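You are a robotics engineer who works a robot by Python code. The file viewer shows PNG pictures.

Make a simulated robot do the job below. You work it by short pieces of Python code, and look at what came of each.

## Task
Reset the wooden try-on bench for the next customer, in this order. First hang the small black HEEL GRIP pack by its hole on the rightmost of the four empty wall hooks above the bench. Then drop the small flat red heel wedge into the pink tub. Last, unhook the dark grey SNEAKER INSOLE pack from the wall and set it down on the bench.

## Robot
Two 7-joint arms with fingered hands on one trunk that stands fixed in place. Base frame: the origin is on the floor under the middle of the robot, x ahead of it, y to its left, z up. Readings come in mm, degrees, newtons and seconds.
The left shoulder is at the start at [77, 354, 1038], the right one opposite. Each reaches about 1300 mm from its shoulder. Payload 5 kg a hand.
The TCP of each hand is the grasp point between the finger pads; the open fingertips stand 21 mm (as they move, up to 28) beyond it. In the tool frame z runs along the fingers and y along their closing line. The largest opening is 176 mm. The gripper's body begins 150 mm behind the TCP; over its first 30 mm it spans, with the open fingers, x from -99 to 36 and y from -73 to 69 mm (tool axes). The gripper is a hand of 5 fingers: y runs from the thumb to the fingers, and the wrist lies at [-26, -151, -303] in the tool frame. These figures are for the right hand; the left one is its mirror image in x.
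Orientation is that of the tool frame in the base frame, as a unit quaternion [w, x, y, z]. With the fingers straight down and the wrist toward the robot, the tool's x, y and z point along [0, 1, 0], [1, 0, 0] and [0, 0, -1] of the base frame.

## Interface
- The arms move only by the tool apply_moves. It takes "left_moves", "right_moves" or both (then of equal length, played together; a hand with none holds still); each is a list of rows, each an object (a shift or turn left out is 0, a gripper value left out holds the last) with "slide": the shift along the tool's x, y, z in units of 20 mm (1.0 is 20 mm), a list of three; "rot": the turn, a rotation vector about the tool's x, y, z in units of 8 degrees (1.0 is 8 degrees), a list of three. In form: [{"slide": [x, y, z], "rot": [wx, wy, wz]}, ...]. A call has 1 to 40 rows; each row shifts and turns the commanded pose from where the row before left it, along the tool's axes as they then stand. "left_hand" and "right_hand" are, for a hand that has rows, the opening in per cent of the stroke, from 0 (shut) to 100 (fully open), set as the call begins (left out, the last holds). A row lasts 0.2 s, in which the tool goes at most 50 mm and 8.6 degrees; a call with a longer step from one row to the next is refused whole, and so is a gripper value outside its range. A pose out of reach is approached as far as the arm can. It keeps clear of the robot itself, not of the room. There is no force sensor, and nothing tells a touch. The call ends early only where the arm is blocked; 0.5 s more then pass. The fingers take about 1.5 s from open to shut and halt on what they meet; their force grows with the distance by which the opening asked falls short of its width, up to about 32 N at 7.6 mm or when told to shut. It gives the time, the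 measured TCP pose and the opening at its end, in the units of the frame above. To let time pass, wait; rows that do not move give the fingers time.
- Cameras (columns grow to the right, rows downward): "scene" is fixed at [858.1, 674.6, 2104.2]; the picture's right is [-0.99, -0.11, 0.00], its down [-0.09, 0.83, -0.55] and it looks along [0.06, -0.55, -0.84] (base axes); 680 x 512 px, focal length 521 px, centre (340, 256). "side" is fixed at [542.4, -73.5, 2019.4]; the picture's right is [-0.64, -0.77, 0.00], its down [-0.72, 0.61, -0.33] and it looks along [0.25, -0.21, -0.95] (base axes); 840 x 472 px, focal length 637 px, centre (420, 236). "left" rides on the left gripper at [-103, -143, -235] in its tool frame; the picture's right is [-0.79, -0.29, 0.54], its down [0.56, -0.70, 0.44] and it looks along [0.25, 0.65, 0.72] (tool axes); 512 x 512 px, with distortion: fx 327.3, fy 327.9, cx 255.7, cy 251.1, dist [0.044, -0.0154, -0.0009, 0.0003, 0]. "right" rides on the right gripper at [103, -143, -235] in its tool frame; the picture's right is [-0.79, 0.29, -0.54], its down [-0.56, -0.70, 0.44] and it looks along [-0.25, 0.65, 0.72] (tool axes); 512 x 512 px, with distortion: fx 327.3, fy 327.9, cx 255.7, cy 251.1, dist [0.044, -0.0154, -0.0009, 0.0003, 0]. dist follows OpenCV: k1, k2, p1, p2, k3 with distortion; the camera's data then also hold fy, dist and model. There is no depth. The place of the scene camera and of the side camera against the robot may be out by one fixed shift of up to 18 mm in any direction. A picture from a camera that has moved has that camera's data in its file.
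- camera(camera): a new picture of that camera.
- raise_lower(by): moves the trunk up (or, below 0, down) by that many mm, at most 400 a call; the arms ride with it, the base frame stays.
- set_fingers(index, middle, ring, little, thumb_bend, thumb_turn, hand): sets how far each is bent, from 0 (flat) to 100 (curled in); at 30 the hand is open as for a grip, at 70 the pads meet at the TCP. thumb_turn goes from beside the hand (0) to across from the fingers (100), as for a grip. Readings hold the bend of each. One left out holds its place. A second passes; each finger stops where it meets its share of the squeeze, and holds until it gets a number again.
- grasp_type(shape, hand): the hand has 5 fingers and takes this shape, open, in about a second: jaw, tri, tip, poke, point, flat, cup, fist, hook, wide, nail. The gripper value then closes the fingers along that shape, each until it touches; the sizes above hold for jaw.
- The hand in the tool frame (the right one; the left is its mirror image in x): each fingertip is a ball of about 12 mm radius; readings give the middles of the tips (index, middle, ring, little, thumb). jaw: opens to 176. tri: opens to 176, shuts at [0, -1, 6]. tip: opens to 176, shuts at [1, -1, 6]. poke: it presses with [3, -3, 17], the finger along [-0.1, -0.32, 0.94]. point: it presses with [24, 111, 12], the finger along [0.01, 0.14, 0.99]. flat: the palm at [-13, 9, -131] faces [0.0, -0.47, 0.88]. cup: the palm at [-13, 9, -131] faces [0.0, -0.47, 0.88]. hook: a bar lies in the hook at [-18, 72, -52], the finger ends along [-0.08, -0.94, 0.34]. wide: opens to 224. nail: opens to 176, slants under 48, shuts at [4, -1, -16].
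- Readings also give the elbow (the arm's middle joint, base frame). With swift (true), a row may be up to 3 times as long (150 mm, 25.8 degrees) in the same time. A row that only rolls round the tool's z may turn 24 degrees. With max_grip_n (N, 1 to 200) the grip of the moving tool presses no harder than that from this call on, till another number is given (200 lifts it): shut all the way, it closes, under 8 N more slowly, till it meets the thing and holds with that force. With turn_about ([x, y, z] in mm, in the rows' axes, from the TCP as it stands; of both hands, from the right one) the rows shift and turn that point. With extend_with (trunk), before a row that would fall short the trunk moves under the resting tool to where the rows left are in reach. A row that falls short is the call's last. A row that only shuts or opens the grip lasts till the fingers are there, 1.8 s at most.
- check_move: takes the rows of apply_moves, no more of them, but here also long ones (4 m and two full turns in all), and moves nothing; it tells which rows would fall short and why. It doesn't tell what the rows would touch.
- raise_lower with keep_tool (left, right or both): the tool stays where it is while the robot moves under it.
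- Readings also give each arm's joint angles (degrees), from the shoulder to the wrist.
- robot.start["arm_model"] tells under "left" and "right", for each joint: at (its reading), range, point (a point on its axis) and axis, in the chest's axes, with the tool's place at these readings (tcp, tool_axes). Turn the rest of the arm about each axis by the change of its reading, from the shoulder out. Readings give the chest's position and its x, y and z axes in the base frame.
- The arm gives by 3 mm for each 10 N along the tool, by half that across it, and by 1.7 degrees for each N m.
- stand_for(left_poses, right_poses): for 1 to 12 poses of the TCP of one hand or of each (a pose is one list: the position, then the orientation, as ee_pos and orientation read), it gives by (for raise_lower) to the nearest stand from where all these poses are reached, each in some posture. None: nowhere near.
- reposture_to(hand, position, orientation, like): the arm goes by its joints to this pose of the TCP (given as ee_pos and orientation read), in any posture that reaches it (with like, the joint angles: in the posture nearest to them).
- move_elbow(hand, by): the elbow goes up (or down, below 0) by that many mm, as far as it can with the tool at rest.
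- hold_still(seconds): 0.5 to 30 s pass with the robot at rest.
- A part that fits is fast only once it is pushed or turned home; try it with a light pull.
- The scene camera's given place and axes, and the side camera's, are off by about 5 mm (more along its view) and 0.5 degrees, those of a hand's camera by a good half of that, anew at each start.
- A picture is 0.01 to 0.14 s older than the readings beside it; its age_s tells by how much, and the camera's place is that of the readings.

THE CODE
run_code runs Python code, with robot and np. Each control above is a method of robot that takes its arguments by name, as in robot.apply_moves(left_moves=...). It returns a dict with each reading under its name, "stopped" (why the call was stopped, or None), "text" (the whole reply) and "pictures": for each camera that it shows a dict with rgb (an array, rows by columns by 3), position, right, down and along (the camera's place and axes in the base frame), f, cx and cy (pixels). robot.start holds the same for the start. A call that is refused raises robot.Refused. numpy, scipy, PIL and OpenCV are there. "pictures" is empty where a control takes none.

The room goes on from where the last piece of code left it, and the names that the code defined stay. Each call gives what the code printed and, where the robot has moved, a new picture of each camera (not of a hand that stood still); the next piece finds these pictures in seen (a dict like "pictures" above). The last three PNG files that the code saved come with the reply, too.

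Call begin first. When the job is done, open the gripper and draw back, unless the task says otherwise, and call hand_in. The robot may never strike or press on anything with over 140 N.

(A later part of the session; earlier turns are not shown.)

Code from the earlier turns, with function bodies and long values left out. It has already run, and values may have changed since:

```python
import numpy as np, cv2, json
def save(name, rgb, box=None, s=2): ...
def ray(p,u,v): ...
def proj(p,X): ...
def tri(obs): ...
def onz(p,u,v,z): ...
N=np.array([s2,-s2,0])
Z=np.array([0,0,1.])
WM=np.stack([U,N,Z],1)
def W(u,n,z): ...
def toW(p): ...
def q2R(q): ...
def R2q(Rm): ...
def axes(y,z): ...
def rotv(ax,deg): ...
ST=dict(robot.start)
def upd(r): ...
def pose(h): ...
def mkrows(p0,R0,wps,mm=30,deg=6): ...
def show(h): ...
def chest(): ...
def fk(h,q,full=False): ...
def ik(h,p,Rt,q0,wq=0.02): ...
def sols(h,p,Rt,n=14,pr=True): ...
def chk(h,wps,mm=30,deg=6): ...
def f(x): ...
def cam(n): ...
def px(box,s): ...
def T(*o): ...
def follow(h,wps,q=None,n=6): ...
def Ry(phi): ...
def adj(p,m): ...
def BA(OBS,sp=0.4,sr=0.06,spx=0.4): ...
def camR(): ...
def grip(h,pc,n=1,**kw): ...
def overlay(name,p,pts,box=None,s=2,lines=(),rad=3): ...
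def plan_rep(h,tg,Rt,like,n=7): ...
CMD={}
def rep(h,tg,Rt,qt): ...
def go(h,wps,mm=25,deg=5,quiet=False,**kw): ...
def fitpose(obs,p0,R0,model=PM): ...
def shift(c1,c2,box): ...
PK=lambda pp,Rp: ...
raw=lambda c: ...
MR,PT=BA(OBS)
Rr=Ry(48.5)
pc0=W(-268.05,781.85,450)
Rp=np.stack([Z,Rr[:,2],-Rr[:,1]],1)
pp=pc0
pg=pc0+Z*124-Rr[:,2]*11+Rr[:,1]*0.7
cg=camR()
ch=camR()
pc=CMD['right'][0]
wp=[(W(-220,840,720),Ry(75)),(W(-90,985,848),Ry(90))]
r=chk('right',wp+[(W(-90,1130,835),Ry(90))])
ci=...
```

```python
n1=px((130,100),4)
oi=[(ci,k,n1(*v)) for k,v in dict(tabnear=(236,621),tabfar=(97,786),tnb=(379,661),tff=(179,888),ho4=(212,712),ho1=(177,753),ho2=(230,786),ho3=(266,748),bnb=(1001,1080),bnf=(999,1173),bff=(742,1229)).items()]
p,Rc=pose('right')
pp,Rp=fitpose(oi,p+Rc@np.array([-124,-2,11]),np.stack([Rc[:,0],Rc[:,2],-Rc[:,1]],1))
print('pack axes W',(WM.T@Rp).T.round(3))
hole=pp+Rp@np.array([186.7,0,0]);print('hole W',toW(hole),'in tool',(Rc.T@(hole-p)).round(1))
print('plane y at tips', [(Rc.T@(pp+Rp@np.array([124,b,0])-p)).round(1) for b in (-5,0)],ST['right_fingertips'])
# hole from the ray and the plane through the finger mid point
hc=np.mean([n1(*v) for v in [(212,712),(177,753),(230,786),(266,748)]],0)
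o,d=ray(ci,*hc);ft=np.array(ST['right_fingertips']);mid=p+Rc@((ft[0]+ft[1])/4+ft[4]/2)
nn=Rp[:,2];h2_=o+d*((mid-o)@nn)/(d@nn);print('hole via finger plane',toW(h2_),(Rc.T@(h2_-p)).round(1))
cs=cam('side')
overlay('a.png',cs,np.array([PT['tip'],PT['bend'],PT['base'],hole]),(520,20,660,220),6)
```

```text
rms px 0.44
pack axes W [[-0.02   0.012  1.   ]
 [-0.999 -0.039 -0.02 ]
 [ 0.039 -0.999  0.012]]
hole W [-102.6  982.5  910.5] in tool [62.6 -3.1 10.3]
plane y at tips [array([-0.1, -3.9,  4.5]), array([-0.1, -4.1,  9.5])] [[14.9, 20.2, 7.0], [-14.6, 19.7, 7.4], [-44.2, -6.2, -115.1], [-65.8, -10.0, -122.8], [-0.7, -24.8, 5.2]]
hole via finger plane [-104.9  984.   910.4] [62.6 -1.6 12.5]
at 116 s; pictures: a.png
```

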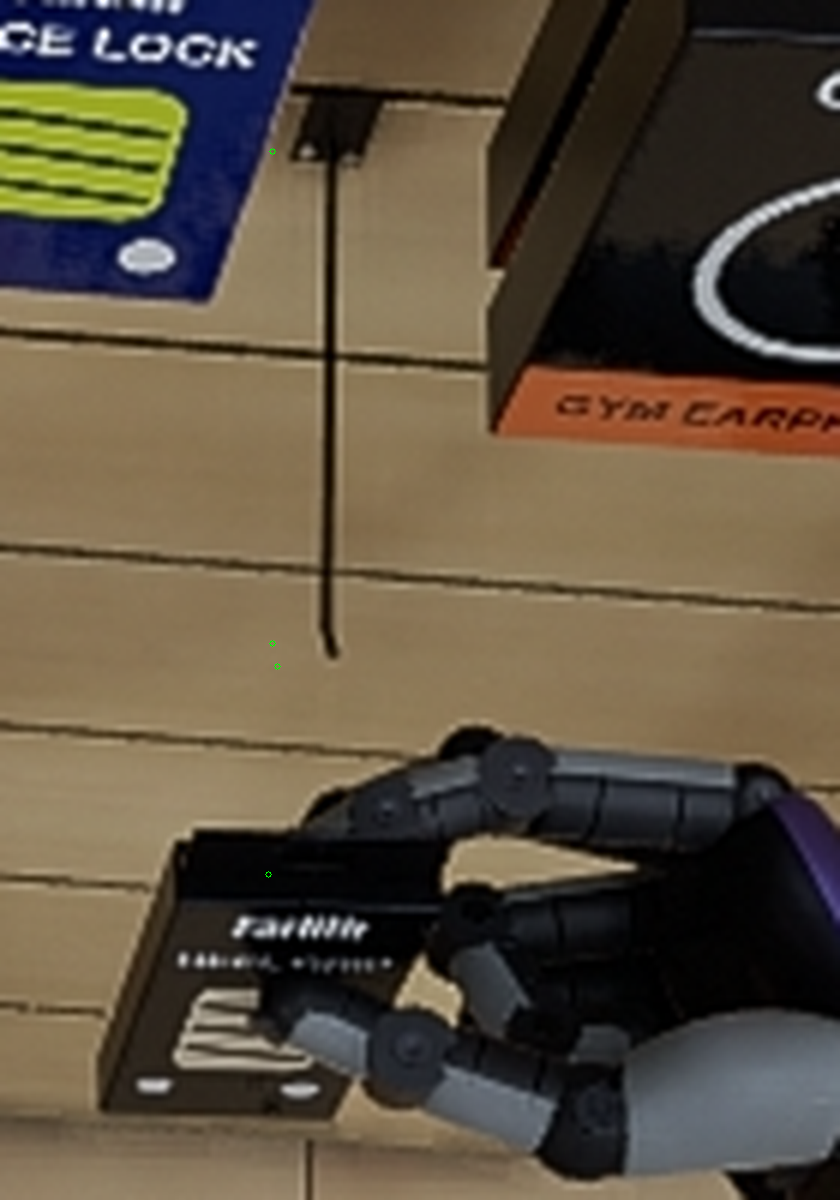

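```python
hT=np.array([62.6,-2.5,11.3])
Rk=Ry(89)
def holeto(u,n,z): return (W(u,n,z)-Rk@hT,Rk)
def holenow():
    p,Rc=pose('right');return toW(p+Rc@hT)
go('right',[holeto(-101,1030,910.5),holeto(-101,1046,910.5)],mm=8)
print(holenow())
cj=camR();p,Rc=pose('right');hw=p+Rc@hT
overlay('a.png',cj,np.array([PT['tip'],PT['bend'],hw,hw+N*10]),(145,235,255,335),9)
save('b.png',cam('side')['rgb'],(535,95,625,185),10)
```

```text
right t 118.9 W [ -92.3 1048.2  849.3] x [-0.002 -0.002  1.   ] y [0.017 1.    0.002] z [-1.     0.017 -0.002] open 19.3 q [8.4, 101.6, -32.0, 109.4, 104.6, 40.1, 78.0] elbowW [ 514.4  678.8 1116. ]
  err W [ 2.7  0.1 -1.4] deg 0.18
[-103.8 1045.8  911.9]
at 119 s; pictures: scene, right, side, a.png, b.png
```

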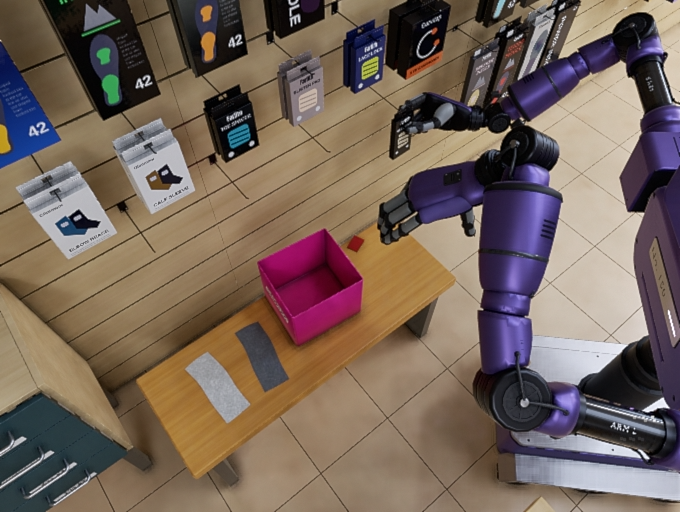

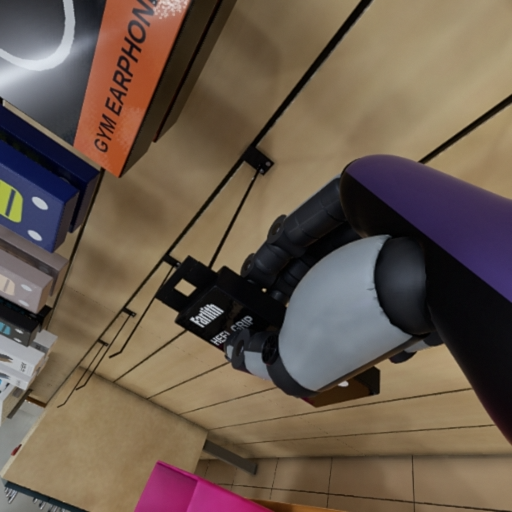

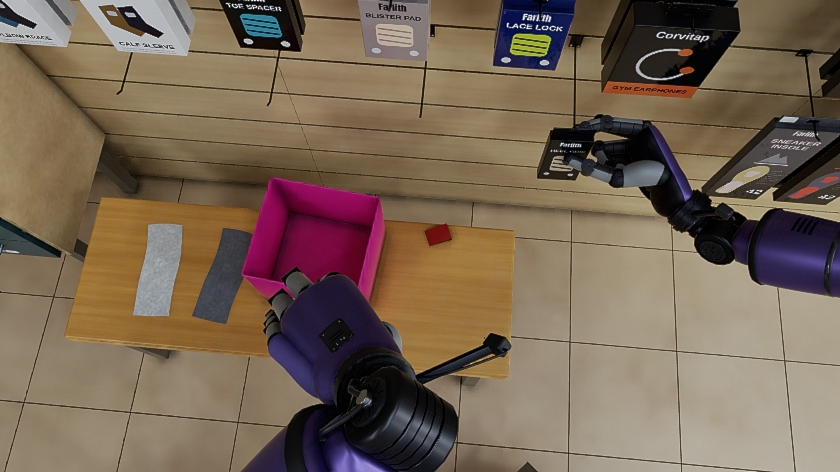

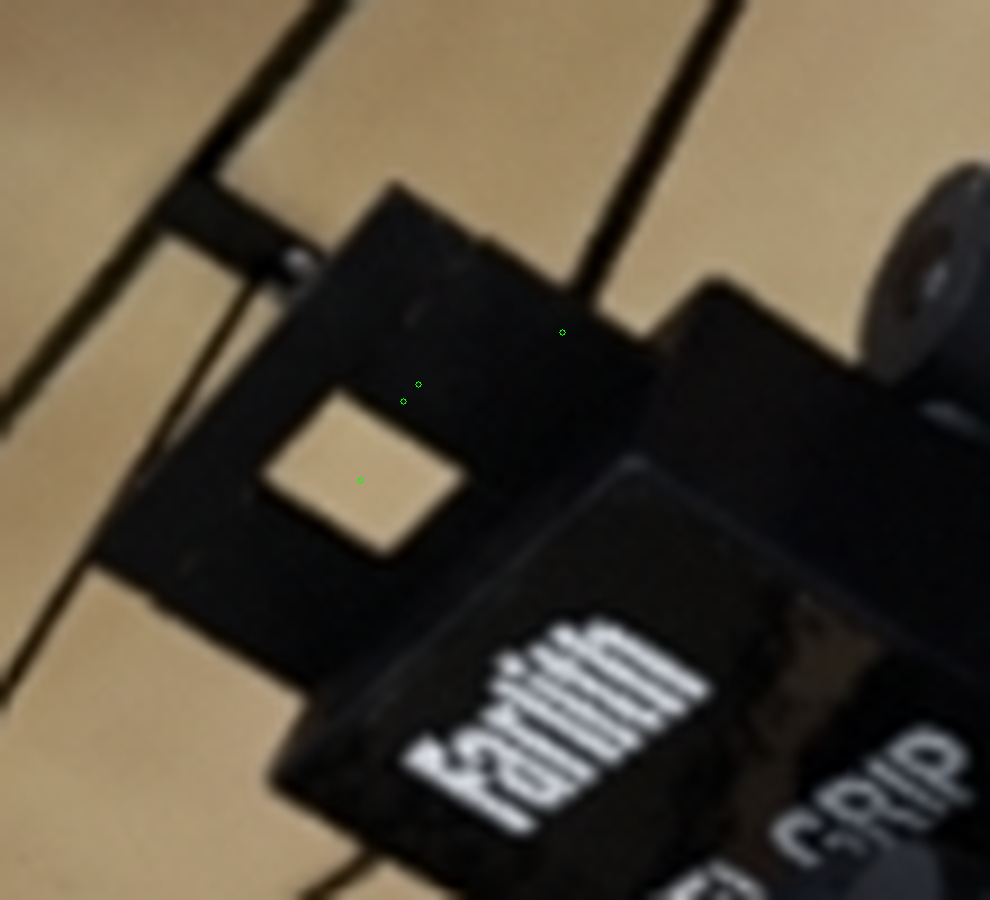

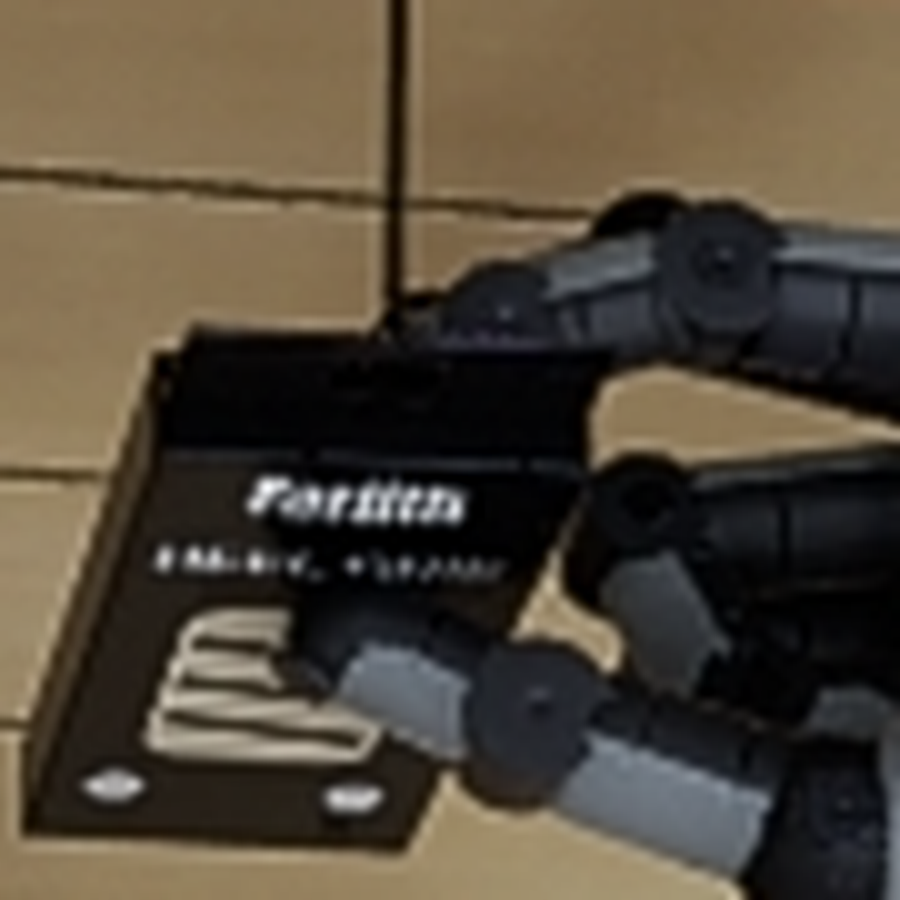

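```python
off=np.array([2.5,0,-1.3])
go('right',[holeto(*(np.array([-101,1049,910.5])+off)),holeto(*(np.array([-101,1056,910.5])+off))],mm=3)
print(holenow())
cj=camR();p,Rc=pose('right');hw=p+Rc@hT
overlay('a.png',cj,np.array([PT['tip'],PT['bend'],hw]),(145,235,255,335),9)
```

```text
right t 120.4 W [ -88.2 1058.1  847.9] x [-0.    -0.004  1.   ] y [0.016 1.    0.004] z [-1.     0.016 -0.   ] open 18.1 q [8.3, 100.6, -31.2, 107.6, 102.5, 38.9, 79.9] elbowW [ 519.2  683.6 1107.9]
  err W [ 1.1  0.2 -1.3] deg 0.27
[ -99.6 1055.5  910.5]
at 120 s; pictures: scene, right, side, a.png
```

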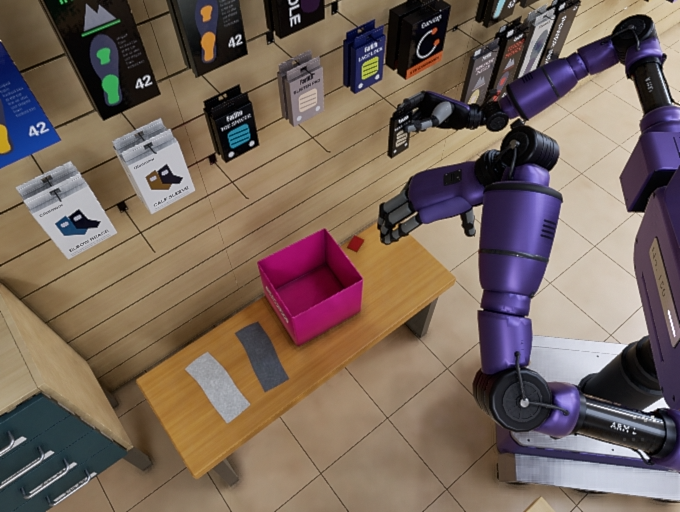

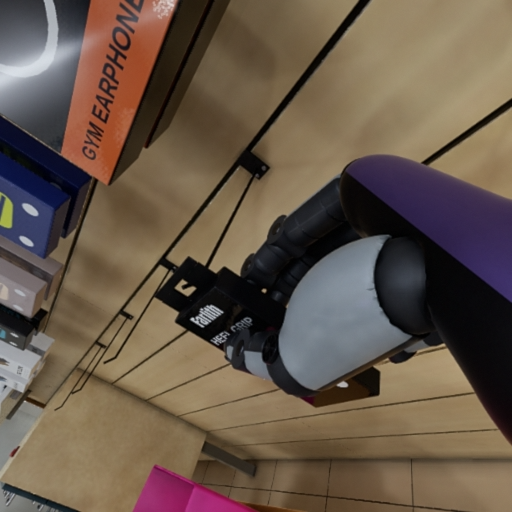

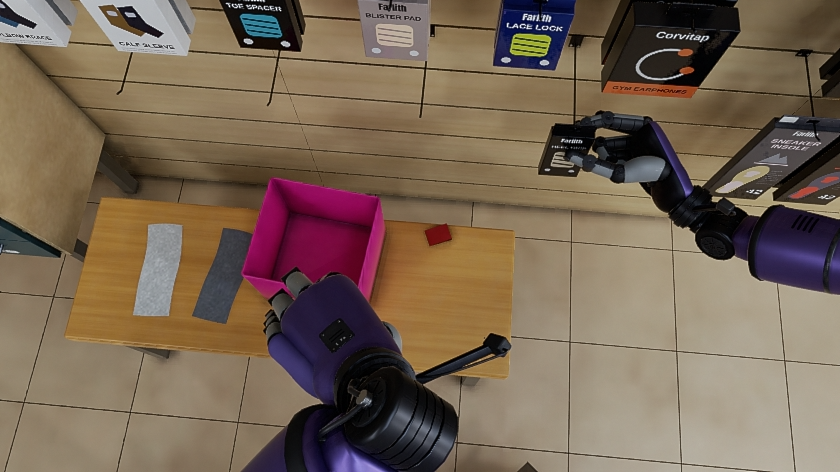

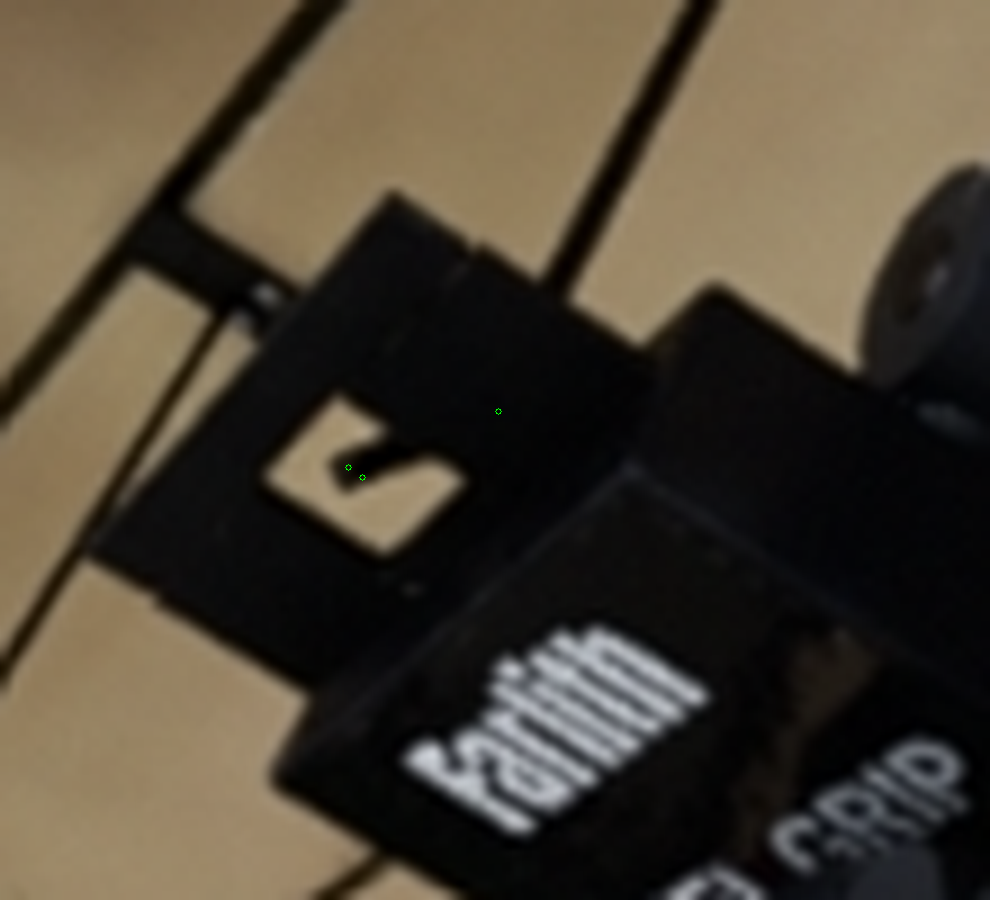

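```python
off=np.array([1.5,0,-1.2])
go('right',[holeto(*(np.array([-101,1070,901.5])+off)),holeto(*(np.array([-101,1078,901.3])+off))],mm=3)
print(holenow())
cj=camR();save('a.png',cj['rgb'],(145,235,255,335),8)
s=shift(ci,cj,(188,300,228,335));print(s)
if np.linalg.norm(s[0])<2.5:
    go('right',[holeto(*(np.array([-101,1112,901.3])+off))],mm=6)
    print(holenow())
    ck=camR();save('b.png',ck['rgb'],(125,235,255,365),7);print(shift(ci,ck,(188,300,228,335)))
```

```text
right t 122.6 W [ -90.1 1080.6  838.8] x [-0.003 -0.003  1.   ] y [0.016 1.    0.003] z [-1.     0.016 -0.003] open 18.1 q [8.0, 97.0, -28.2, 103.9, 98.7, 35.1, 81.7] elbowW [ 522.2  682.7 1079.2]
  err W [ 1.9 -0.3 -1.3] deg 0.27
[-101.6 1078.1  901.4]
(array([-0.02,  0.41], dtype=float32), 0.986)
right t 124.3 W [ -89.  1115.6  838.5] x [-0.002 -0.002  1.   ] y [0.014 1.    0.002] z [-1.     0.014 -0.002] open 18.1 q [9.2, 91.9, -24.1, 98.4, 90.5, 28.7, 87.3] elbowW [ 528.4  682.6 1036.8]
  err W [ 0.9 -1.3 -1. ] deg 0.25
[-100.5 1113.1  901.1]
(array([-0.02,  0.41], dtype=float32), 0.986)
at 124 s; pictures: scene, right, side, a.png, b.png
```

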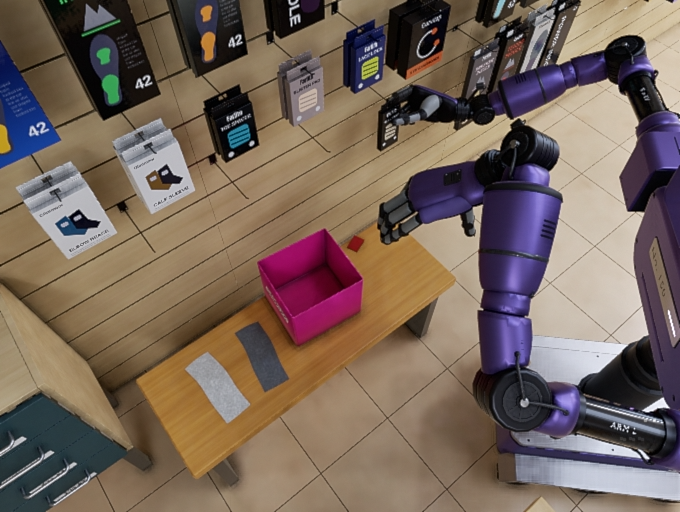

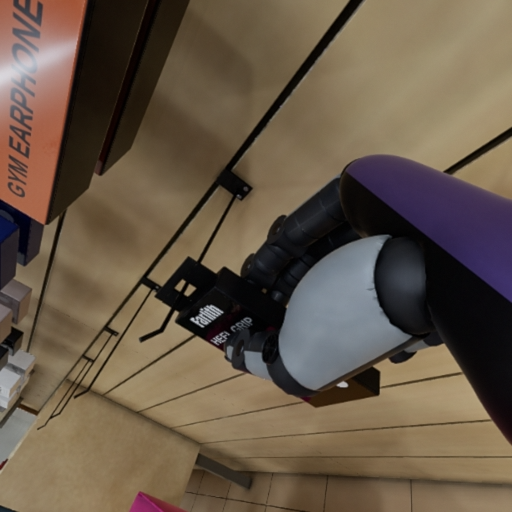

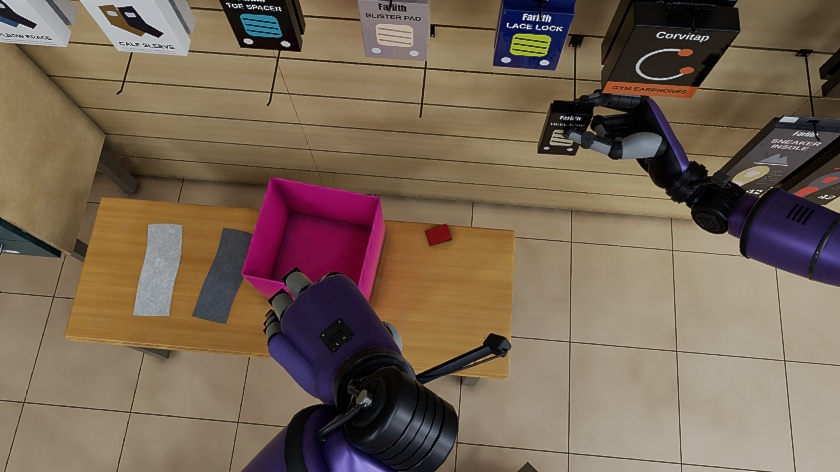

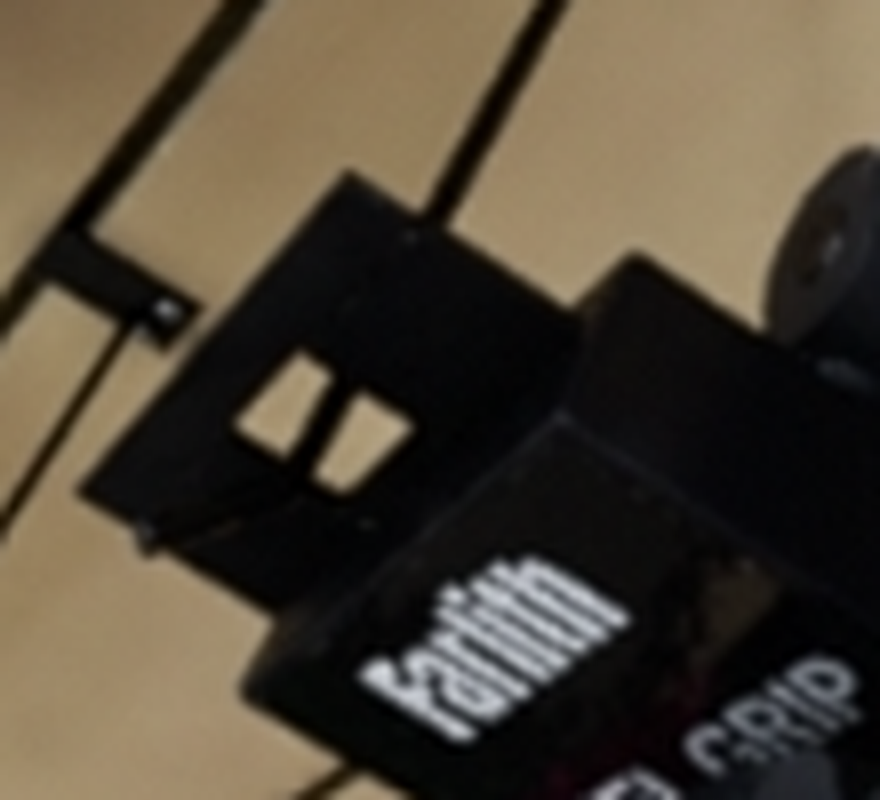

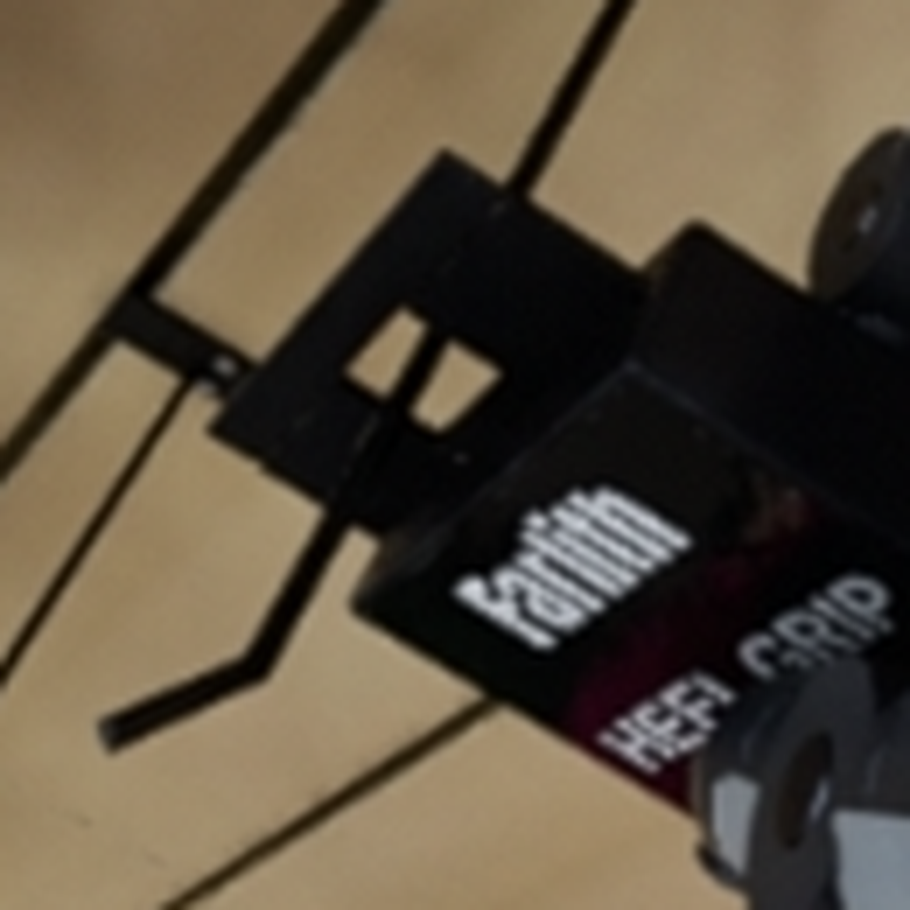

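```python
go('right',[holeto(*(np.array([-101,1120,901.3])+off)),holeto(*(np.array([-101,1120,897.3])+off))],mm=3)
print(holenow())
grip('right',18,n=3)
grip('right',42,n=5)
cl=camR();save('a.png',cl['rgb'],(115,225,275,385),6)
```

```text
right t 125.5 W [ -90.2 1121.8  834.9] x [-0.003 -0.003  1.   ] y [0.016 1.    0.003] z [-1.     0.016 -0.003] open 18.1 q [9.9, 89.9, -23.1, 97.1, 87.9, 26.9, 88.4] elbowW [ 521.8  678.8 1019.5]
  err W [ 2.   0.5 -1.4] deg 0.27
[-101.7 1119.3  897.5]
open 32.0 [[15.3, 28.7, 6.6], [-15.7, 28.3, 7.4], [-44.0, -12.2, -96.2], [-62.7, -14.6, -108.3], [0.3, -29.7, 5.3]] [63.0, 63.0, 95.0, 97.0, 63.0, 100.0]
open 72.8 [[15.4, 48.3, 7.6], [-14.8, 49.9, 7.0], [-44.0, -12.2, -96.2], [-64.1, -15.4, -107.7], [0.6, -50.9, 5.9]] [53.0, 53.0, 95.0, 96.0, 55.0, 100.0]
at 129 s; pictures: scene, right, side, a.png
```

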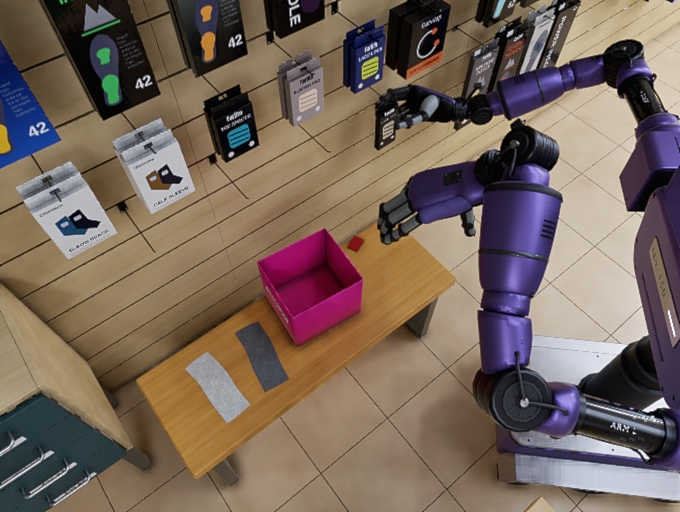

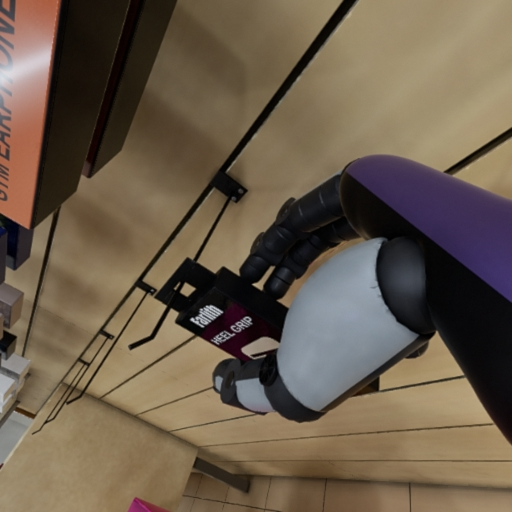

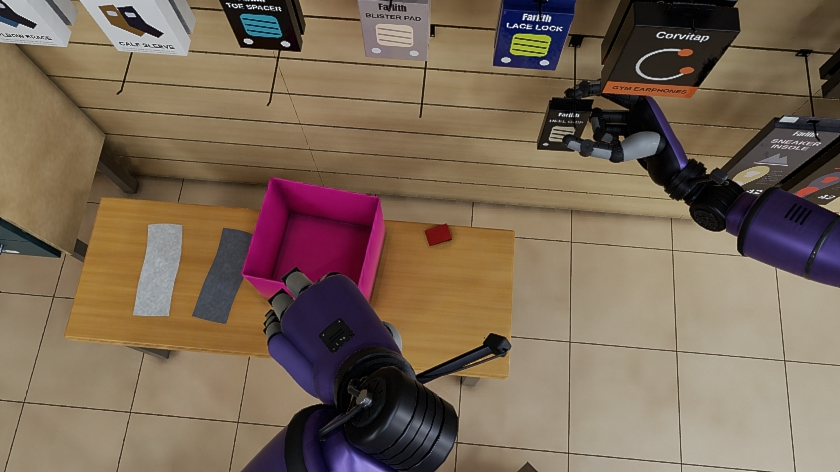

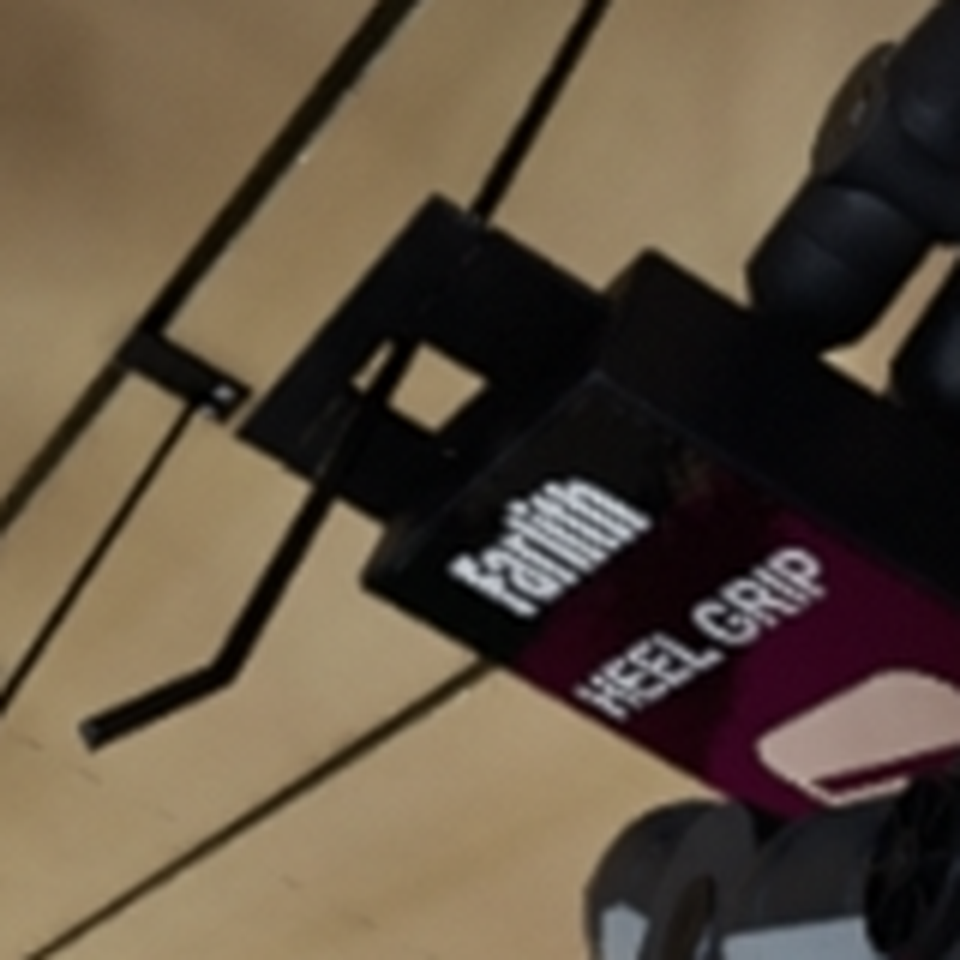

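```python
wp=[(W(-12,1118,830),Ry(77)),(W(-12,1020,800),Ry(85)),(W(-60,920,740),Ry(90))]
r=chk('right',wp)
if 'every row' in r['text']:
    go('right',wp[:1],mm=10,deg=2)
    go('right',wp[1:],mm=20)
```

```text
12 rows: every row is in reach
right t 131.3 W [ -14.8 1119.   831.6] x [-0.001  0.002  1.   ] y [ 0.223  0.975 -0.002] z [-0.975  0.223 -0.001] open 72.9 q [6.2, 103.4, -35.2, 106.1, 115.7, 46.8, 74.0] elbowW [ 513.4  680.7 1131.2]
  err W [ 2.8 -1.  -1.6] deg 0.15
right t 134.5 W [-60.5 922.  742.3] x [ 0.001 -0.001  1.   ] y [0.002 1.    0.001] z [-1.     0.002  0.001] open 72.9 q [2.2, 98.8, -42.4, 117.6, 101.8, 56.3, 69.4] elbowW [ 521.1  679.  1084.8]
  err W [ 0.5 -2.  -2.3] deg 0.13
at 134 s; pictures: scene, right, side
```

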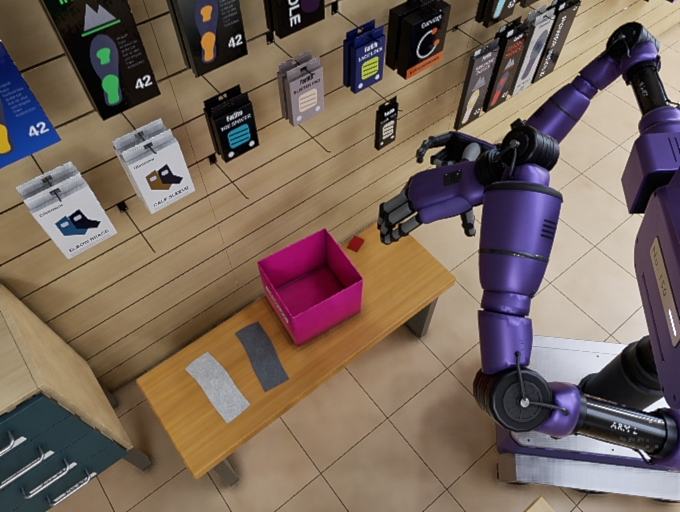

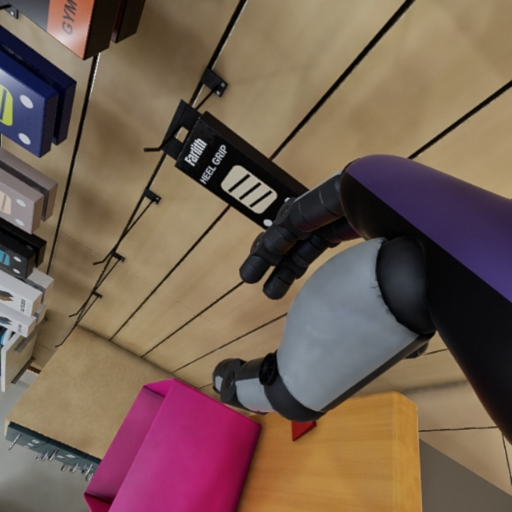

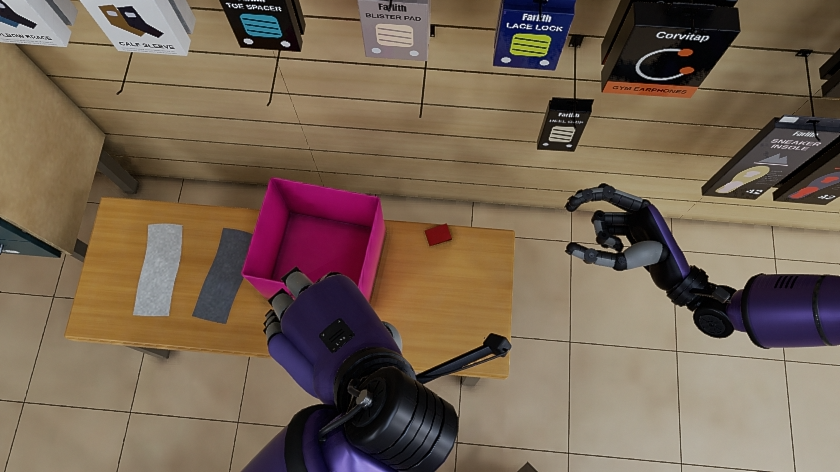

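```python
def Rd(psi): return rotv(Z,psi)@axes(N,-Z)
wp=[(W(-200,900,680),Rd(45)@np.eye(3)),(W(-270,960,600),Rd(20))]
r=chk('right',wp)
q=follow('right',wp+[(W(-350,970,460),Rd(20))])
sols('right',W(-350,970,460),Rd(20),10)
```

```text
22 rows: right hand would fall short: row 16, 17, 18, 19, 20, 21, 22 (row 16: joint 2, 5 at its end (1 is at the shoulder); short by 9.0 mm and 6.0 degrees; another posture of the arm reaches the last pose; with extend_with the robot looks for a place from which the rows are in reach)
[-200.  900.  680.] [-24. 144.  -3. 113. 161.   8. -16.] e 46.6 elb [ 213.  705. 1337.] wr [-22. 850. 966.]
[-270.  960.  600.] [-41. 144.   4.  99. 161.   9.   4.] e 111.5 elb [ 157.  756. 1250.] wr [-61. 911. 873.]
[-350.  970.  460.] [-63. 144.  19.  84. 161.  13.  -0.] e 124.4 elb [ 110.  792. 1105.] wr [-121.  921.  726.]
  m 36 [ 45.  22. -23.  84.   6. -79.  43.] elbow [124. 624. 662.] wrist [-274.  837.  763.]
  m 30 [ 42.   7.  -3.  84.  -8. -79.  26.] elbow [ 47. 536. 622.] wrist [-274.  837.  763.]
  m 24 [  87.   43.  -98.   84. -140.   61.  -95.] elbow [156. 790. 926.] wrist [-274.  837.  763.]
  m 23 [ 103.   38. -124.   84. -132.   51.  -82.] elbow [ 109.  796. 1018.] wrist [-274.  837.  763.]
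  m 22 [  82.   43.  -91.   84. -142.   64.  -98.] elbow [164. 784. 902.] wrist [-274.  837.  763.]
  m 3 [  54.   34.  -44.   84. -161.   76. -122.] elbow [167. 700. 735.] wrist [-274.  837.  763.]
at 134 s; pictures: scene, side
```

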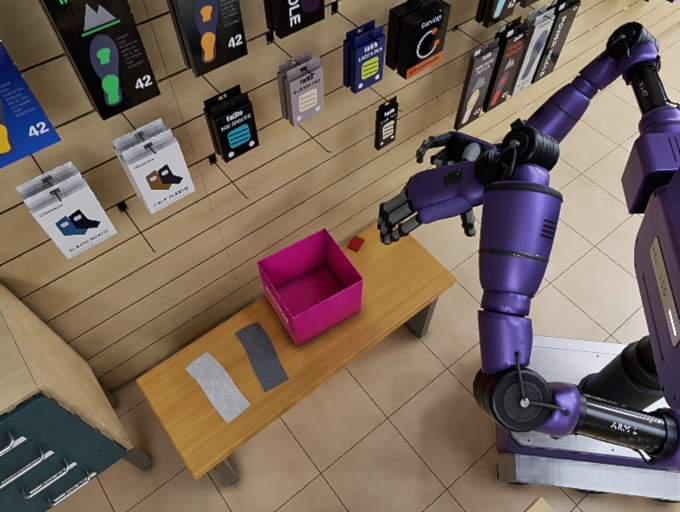

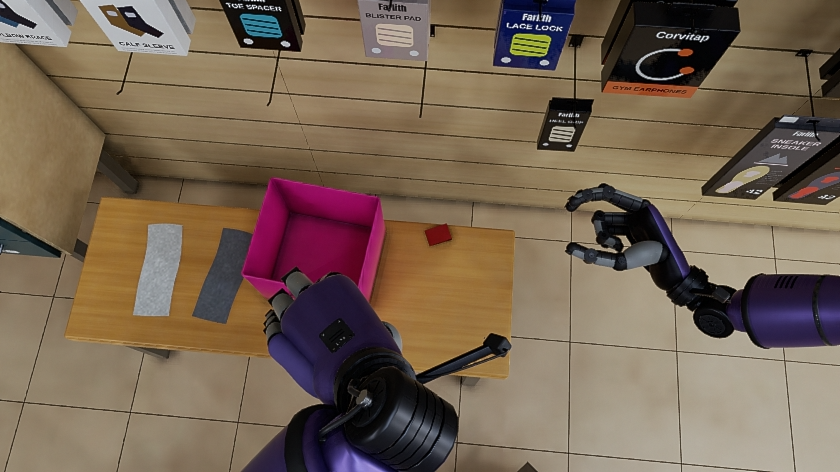

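```python
go('right',[(W(-200,790,690),Ry(90))])
tg=W(-230,850,620)
qt=plan_rep('right',tg,Rd(35),[45,35,-25,110,30,-90,25],9)
```

```text
right t 137.1 W [-199.5  790.4  688.9] x [-0.003 -0.     1.   ] y [-0.003  1.     0.   ] z [-1.    -0.003 -0.003] open 72.9 q [6.7, 73.7, -39.5, 125.8, 112.0, 47.6, 33.3] elbowW [524.3 648.3 874.5]
  err W [-0.5 -0.4  1.1] deg 0.24
target q [ 37.  38. -17. 119.  26. -95.  38.] e 0.0
  tcp [-193.  783.  700.] z [-1.   -0.    0.01] elb [524. 645. 874.] wr [110. 634. 668.]
  tcp [-262.  706.  722.] z [-0.96 -0.28 -0.03] elb [507. 643. 840.] wr [ 70. 651. 687.]
  tcp [-305.  642.  718.] z [-0.86 -0.47 -0.17] elb [484. 642. 808.] wr [ 33. 667. 711.]
  tcp [-328.  608.  691.] z [-0.74 -0.55 -0.38] elb [458. 643. 779.] wr [ -1. 683. 739.]
  tcp [-339.  613.  652.] z [-0.61 -0.52 -0.6 ] elb [426. 645. 753.] wr [-32. 698. 771.]
  tcp [-336.  654.  617.] z [-0.48 -0.39 -0.79] elb [391. 647. 731.] wr [-60. 711. 806.]
  tcp [-319.  720.  598.] z [-0.33 -0.23 -0.92] elb [353. 650. 712.] wr [-84. 723. 843.]
  tcp [-283.  792.  600.] z [-0.17 -0.08 -0.98] elb [311. 652. 699.] wr [-105.  733.  882.]
  tcp [-230.  850.  620.] z [-0. -0. -1.] elb [268. 655. 690.] wr [-122.  742.  923.]
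at 137 s; pictures: scene, right, side
```

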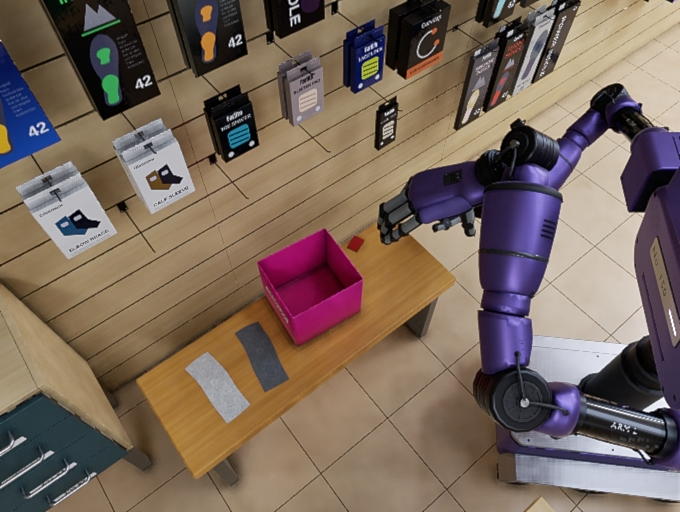

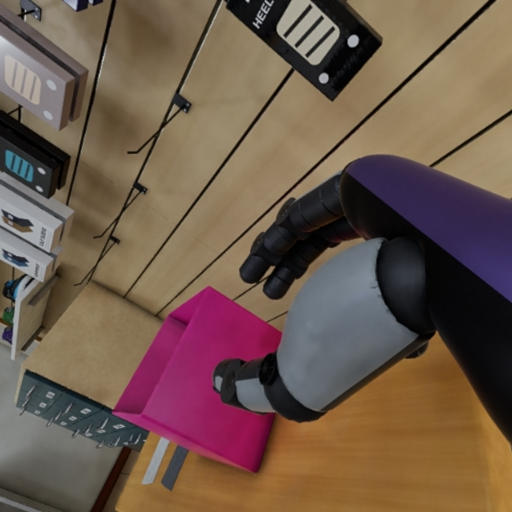

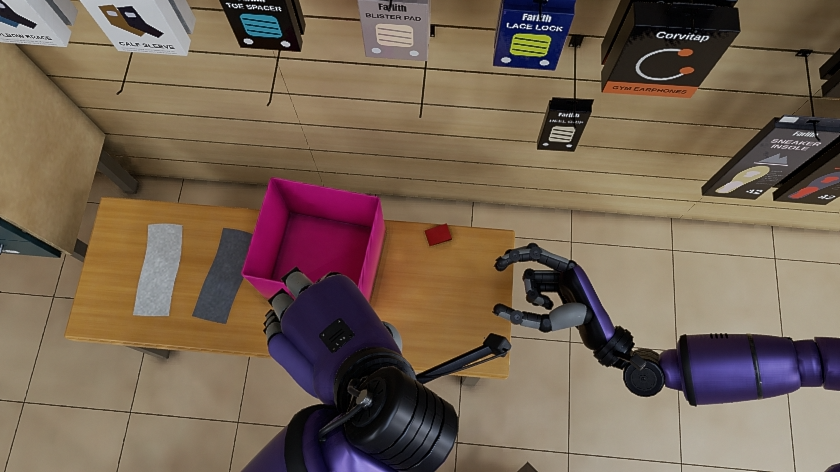

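```python
rep('right',tg,Rd(35),qt)
go('right',[(W(-250,975,560),Rd(30))])
w1=cam('right')
go('right',[(W(-335,1010,520),Rd(20))],mm=20)
w2=cam('right')
save('a.png',w1['rgb'],None,2);save('b.png',w2['rgb'],None,2)
```

```text
right t 142.6 W [-229.9  850.2  619.3] x [-0.819 -0.574  0.003] y [-0.574  0.819 -0.   ] z [-0.002 -0.002 -1.   ] open 72.9 q [36.6, 38.7, -16.1, 120.9, 26.2, -95.7, 38.1] elbowW [275.7 655.  689.8]
  err [-0.1 -0.2  0.7]
right t 144.8 W [-250.2  974.4  558.8] x [-0.866 -0.501  0.   ] y [-0.501  0.866  0.003] z [-0.002  0.002 -1.   ] open 72.9 q [40.9, 36.5, -17.0, 101.9, 23.0, -84.6, 34.0] elbowW [240.5 663.2 695.2]
  err W [0.2 0.6 1.2] deg 0.17
right t 146.5 W [-335.6 1010.5  520.3] x [-0.94  -0.341 -0.   ] y [-0.341  0.94  -0.007] z [ 0.003 -0.007 -1.   ] open 72.9 q [49.4, 26.4, -22.2, 86.4, 11.7, -83.6, 41.1] elbowW [134.6 663.8 693.7]
  err W [ 0.6 -0.5 -0.3] deg 0.42
at 146 s; pictures: scene, right, side, a.png, b.png
```

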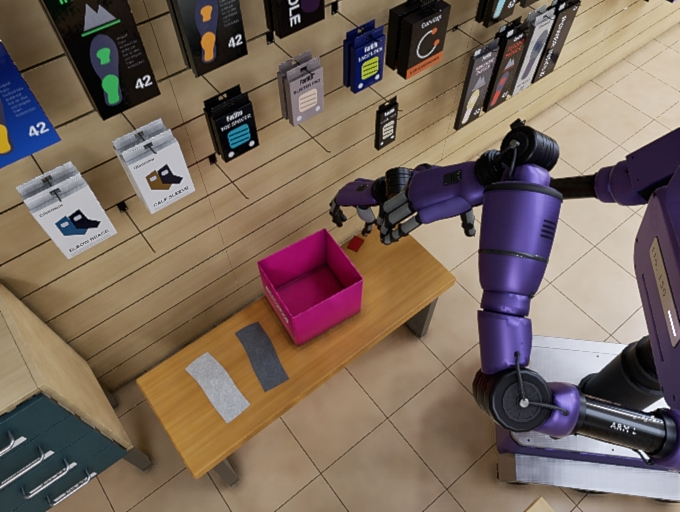

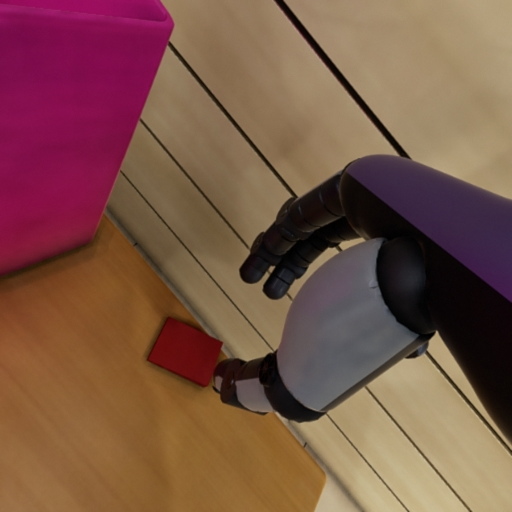

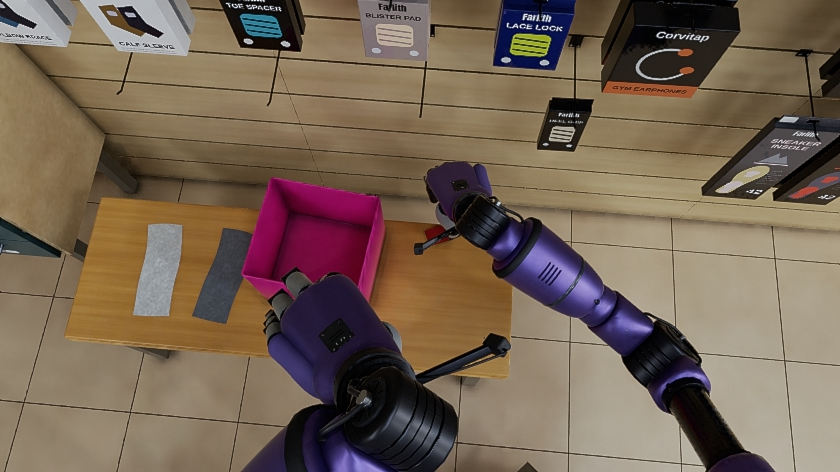

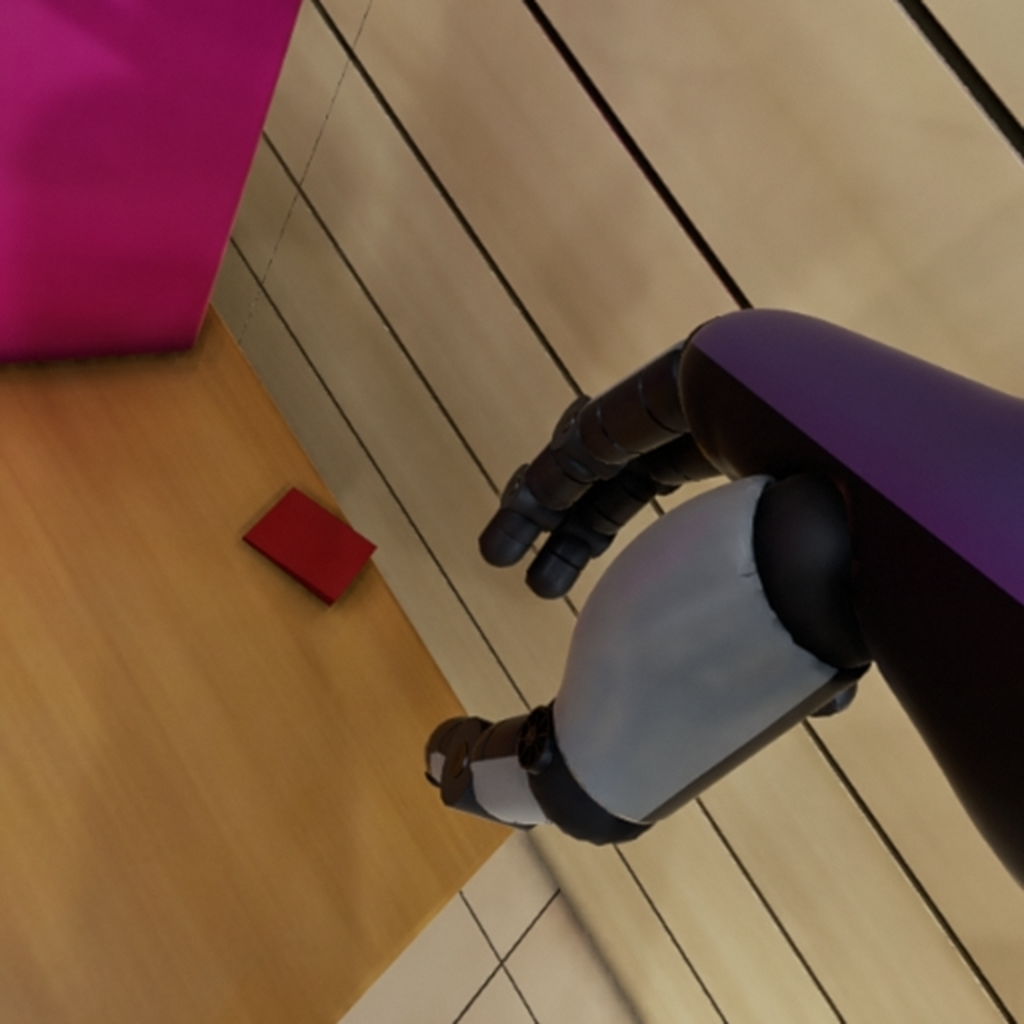

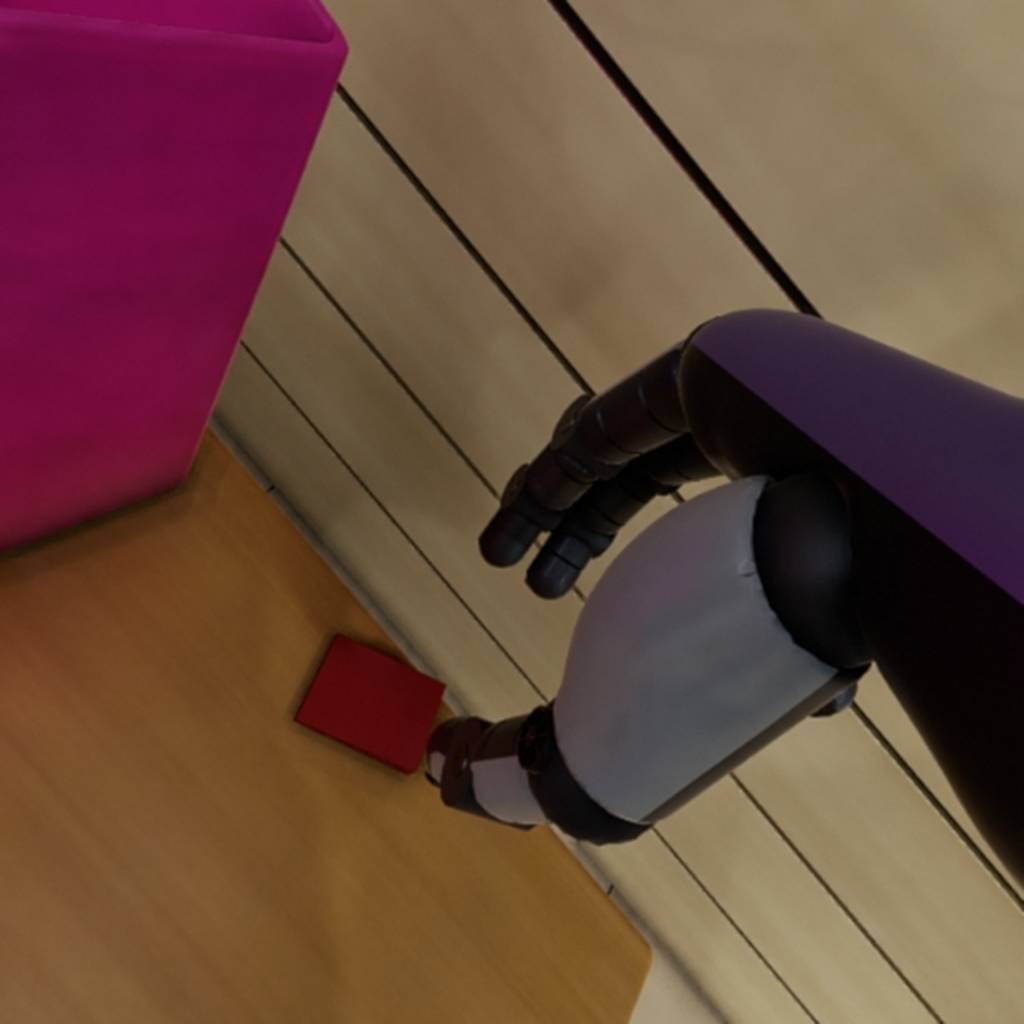

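```python
def bright(rgb,g=0.6): return (255*(rgb/255.)**g).astype(np.uint8)
save('a.png',bright(w1['rgb']),(110,230,200,315),10);save('b.png',bright(w2['rgb']),(135,305,235,395),10)
save('c.png',bright(ci['rgb']),(320,450,390,512),12)
```

```text
at 146 s; pictures: a.png, b.png, c.png
```

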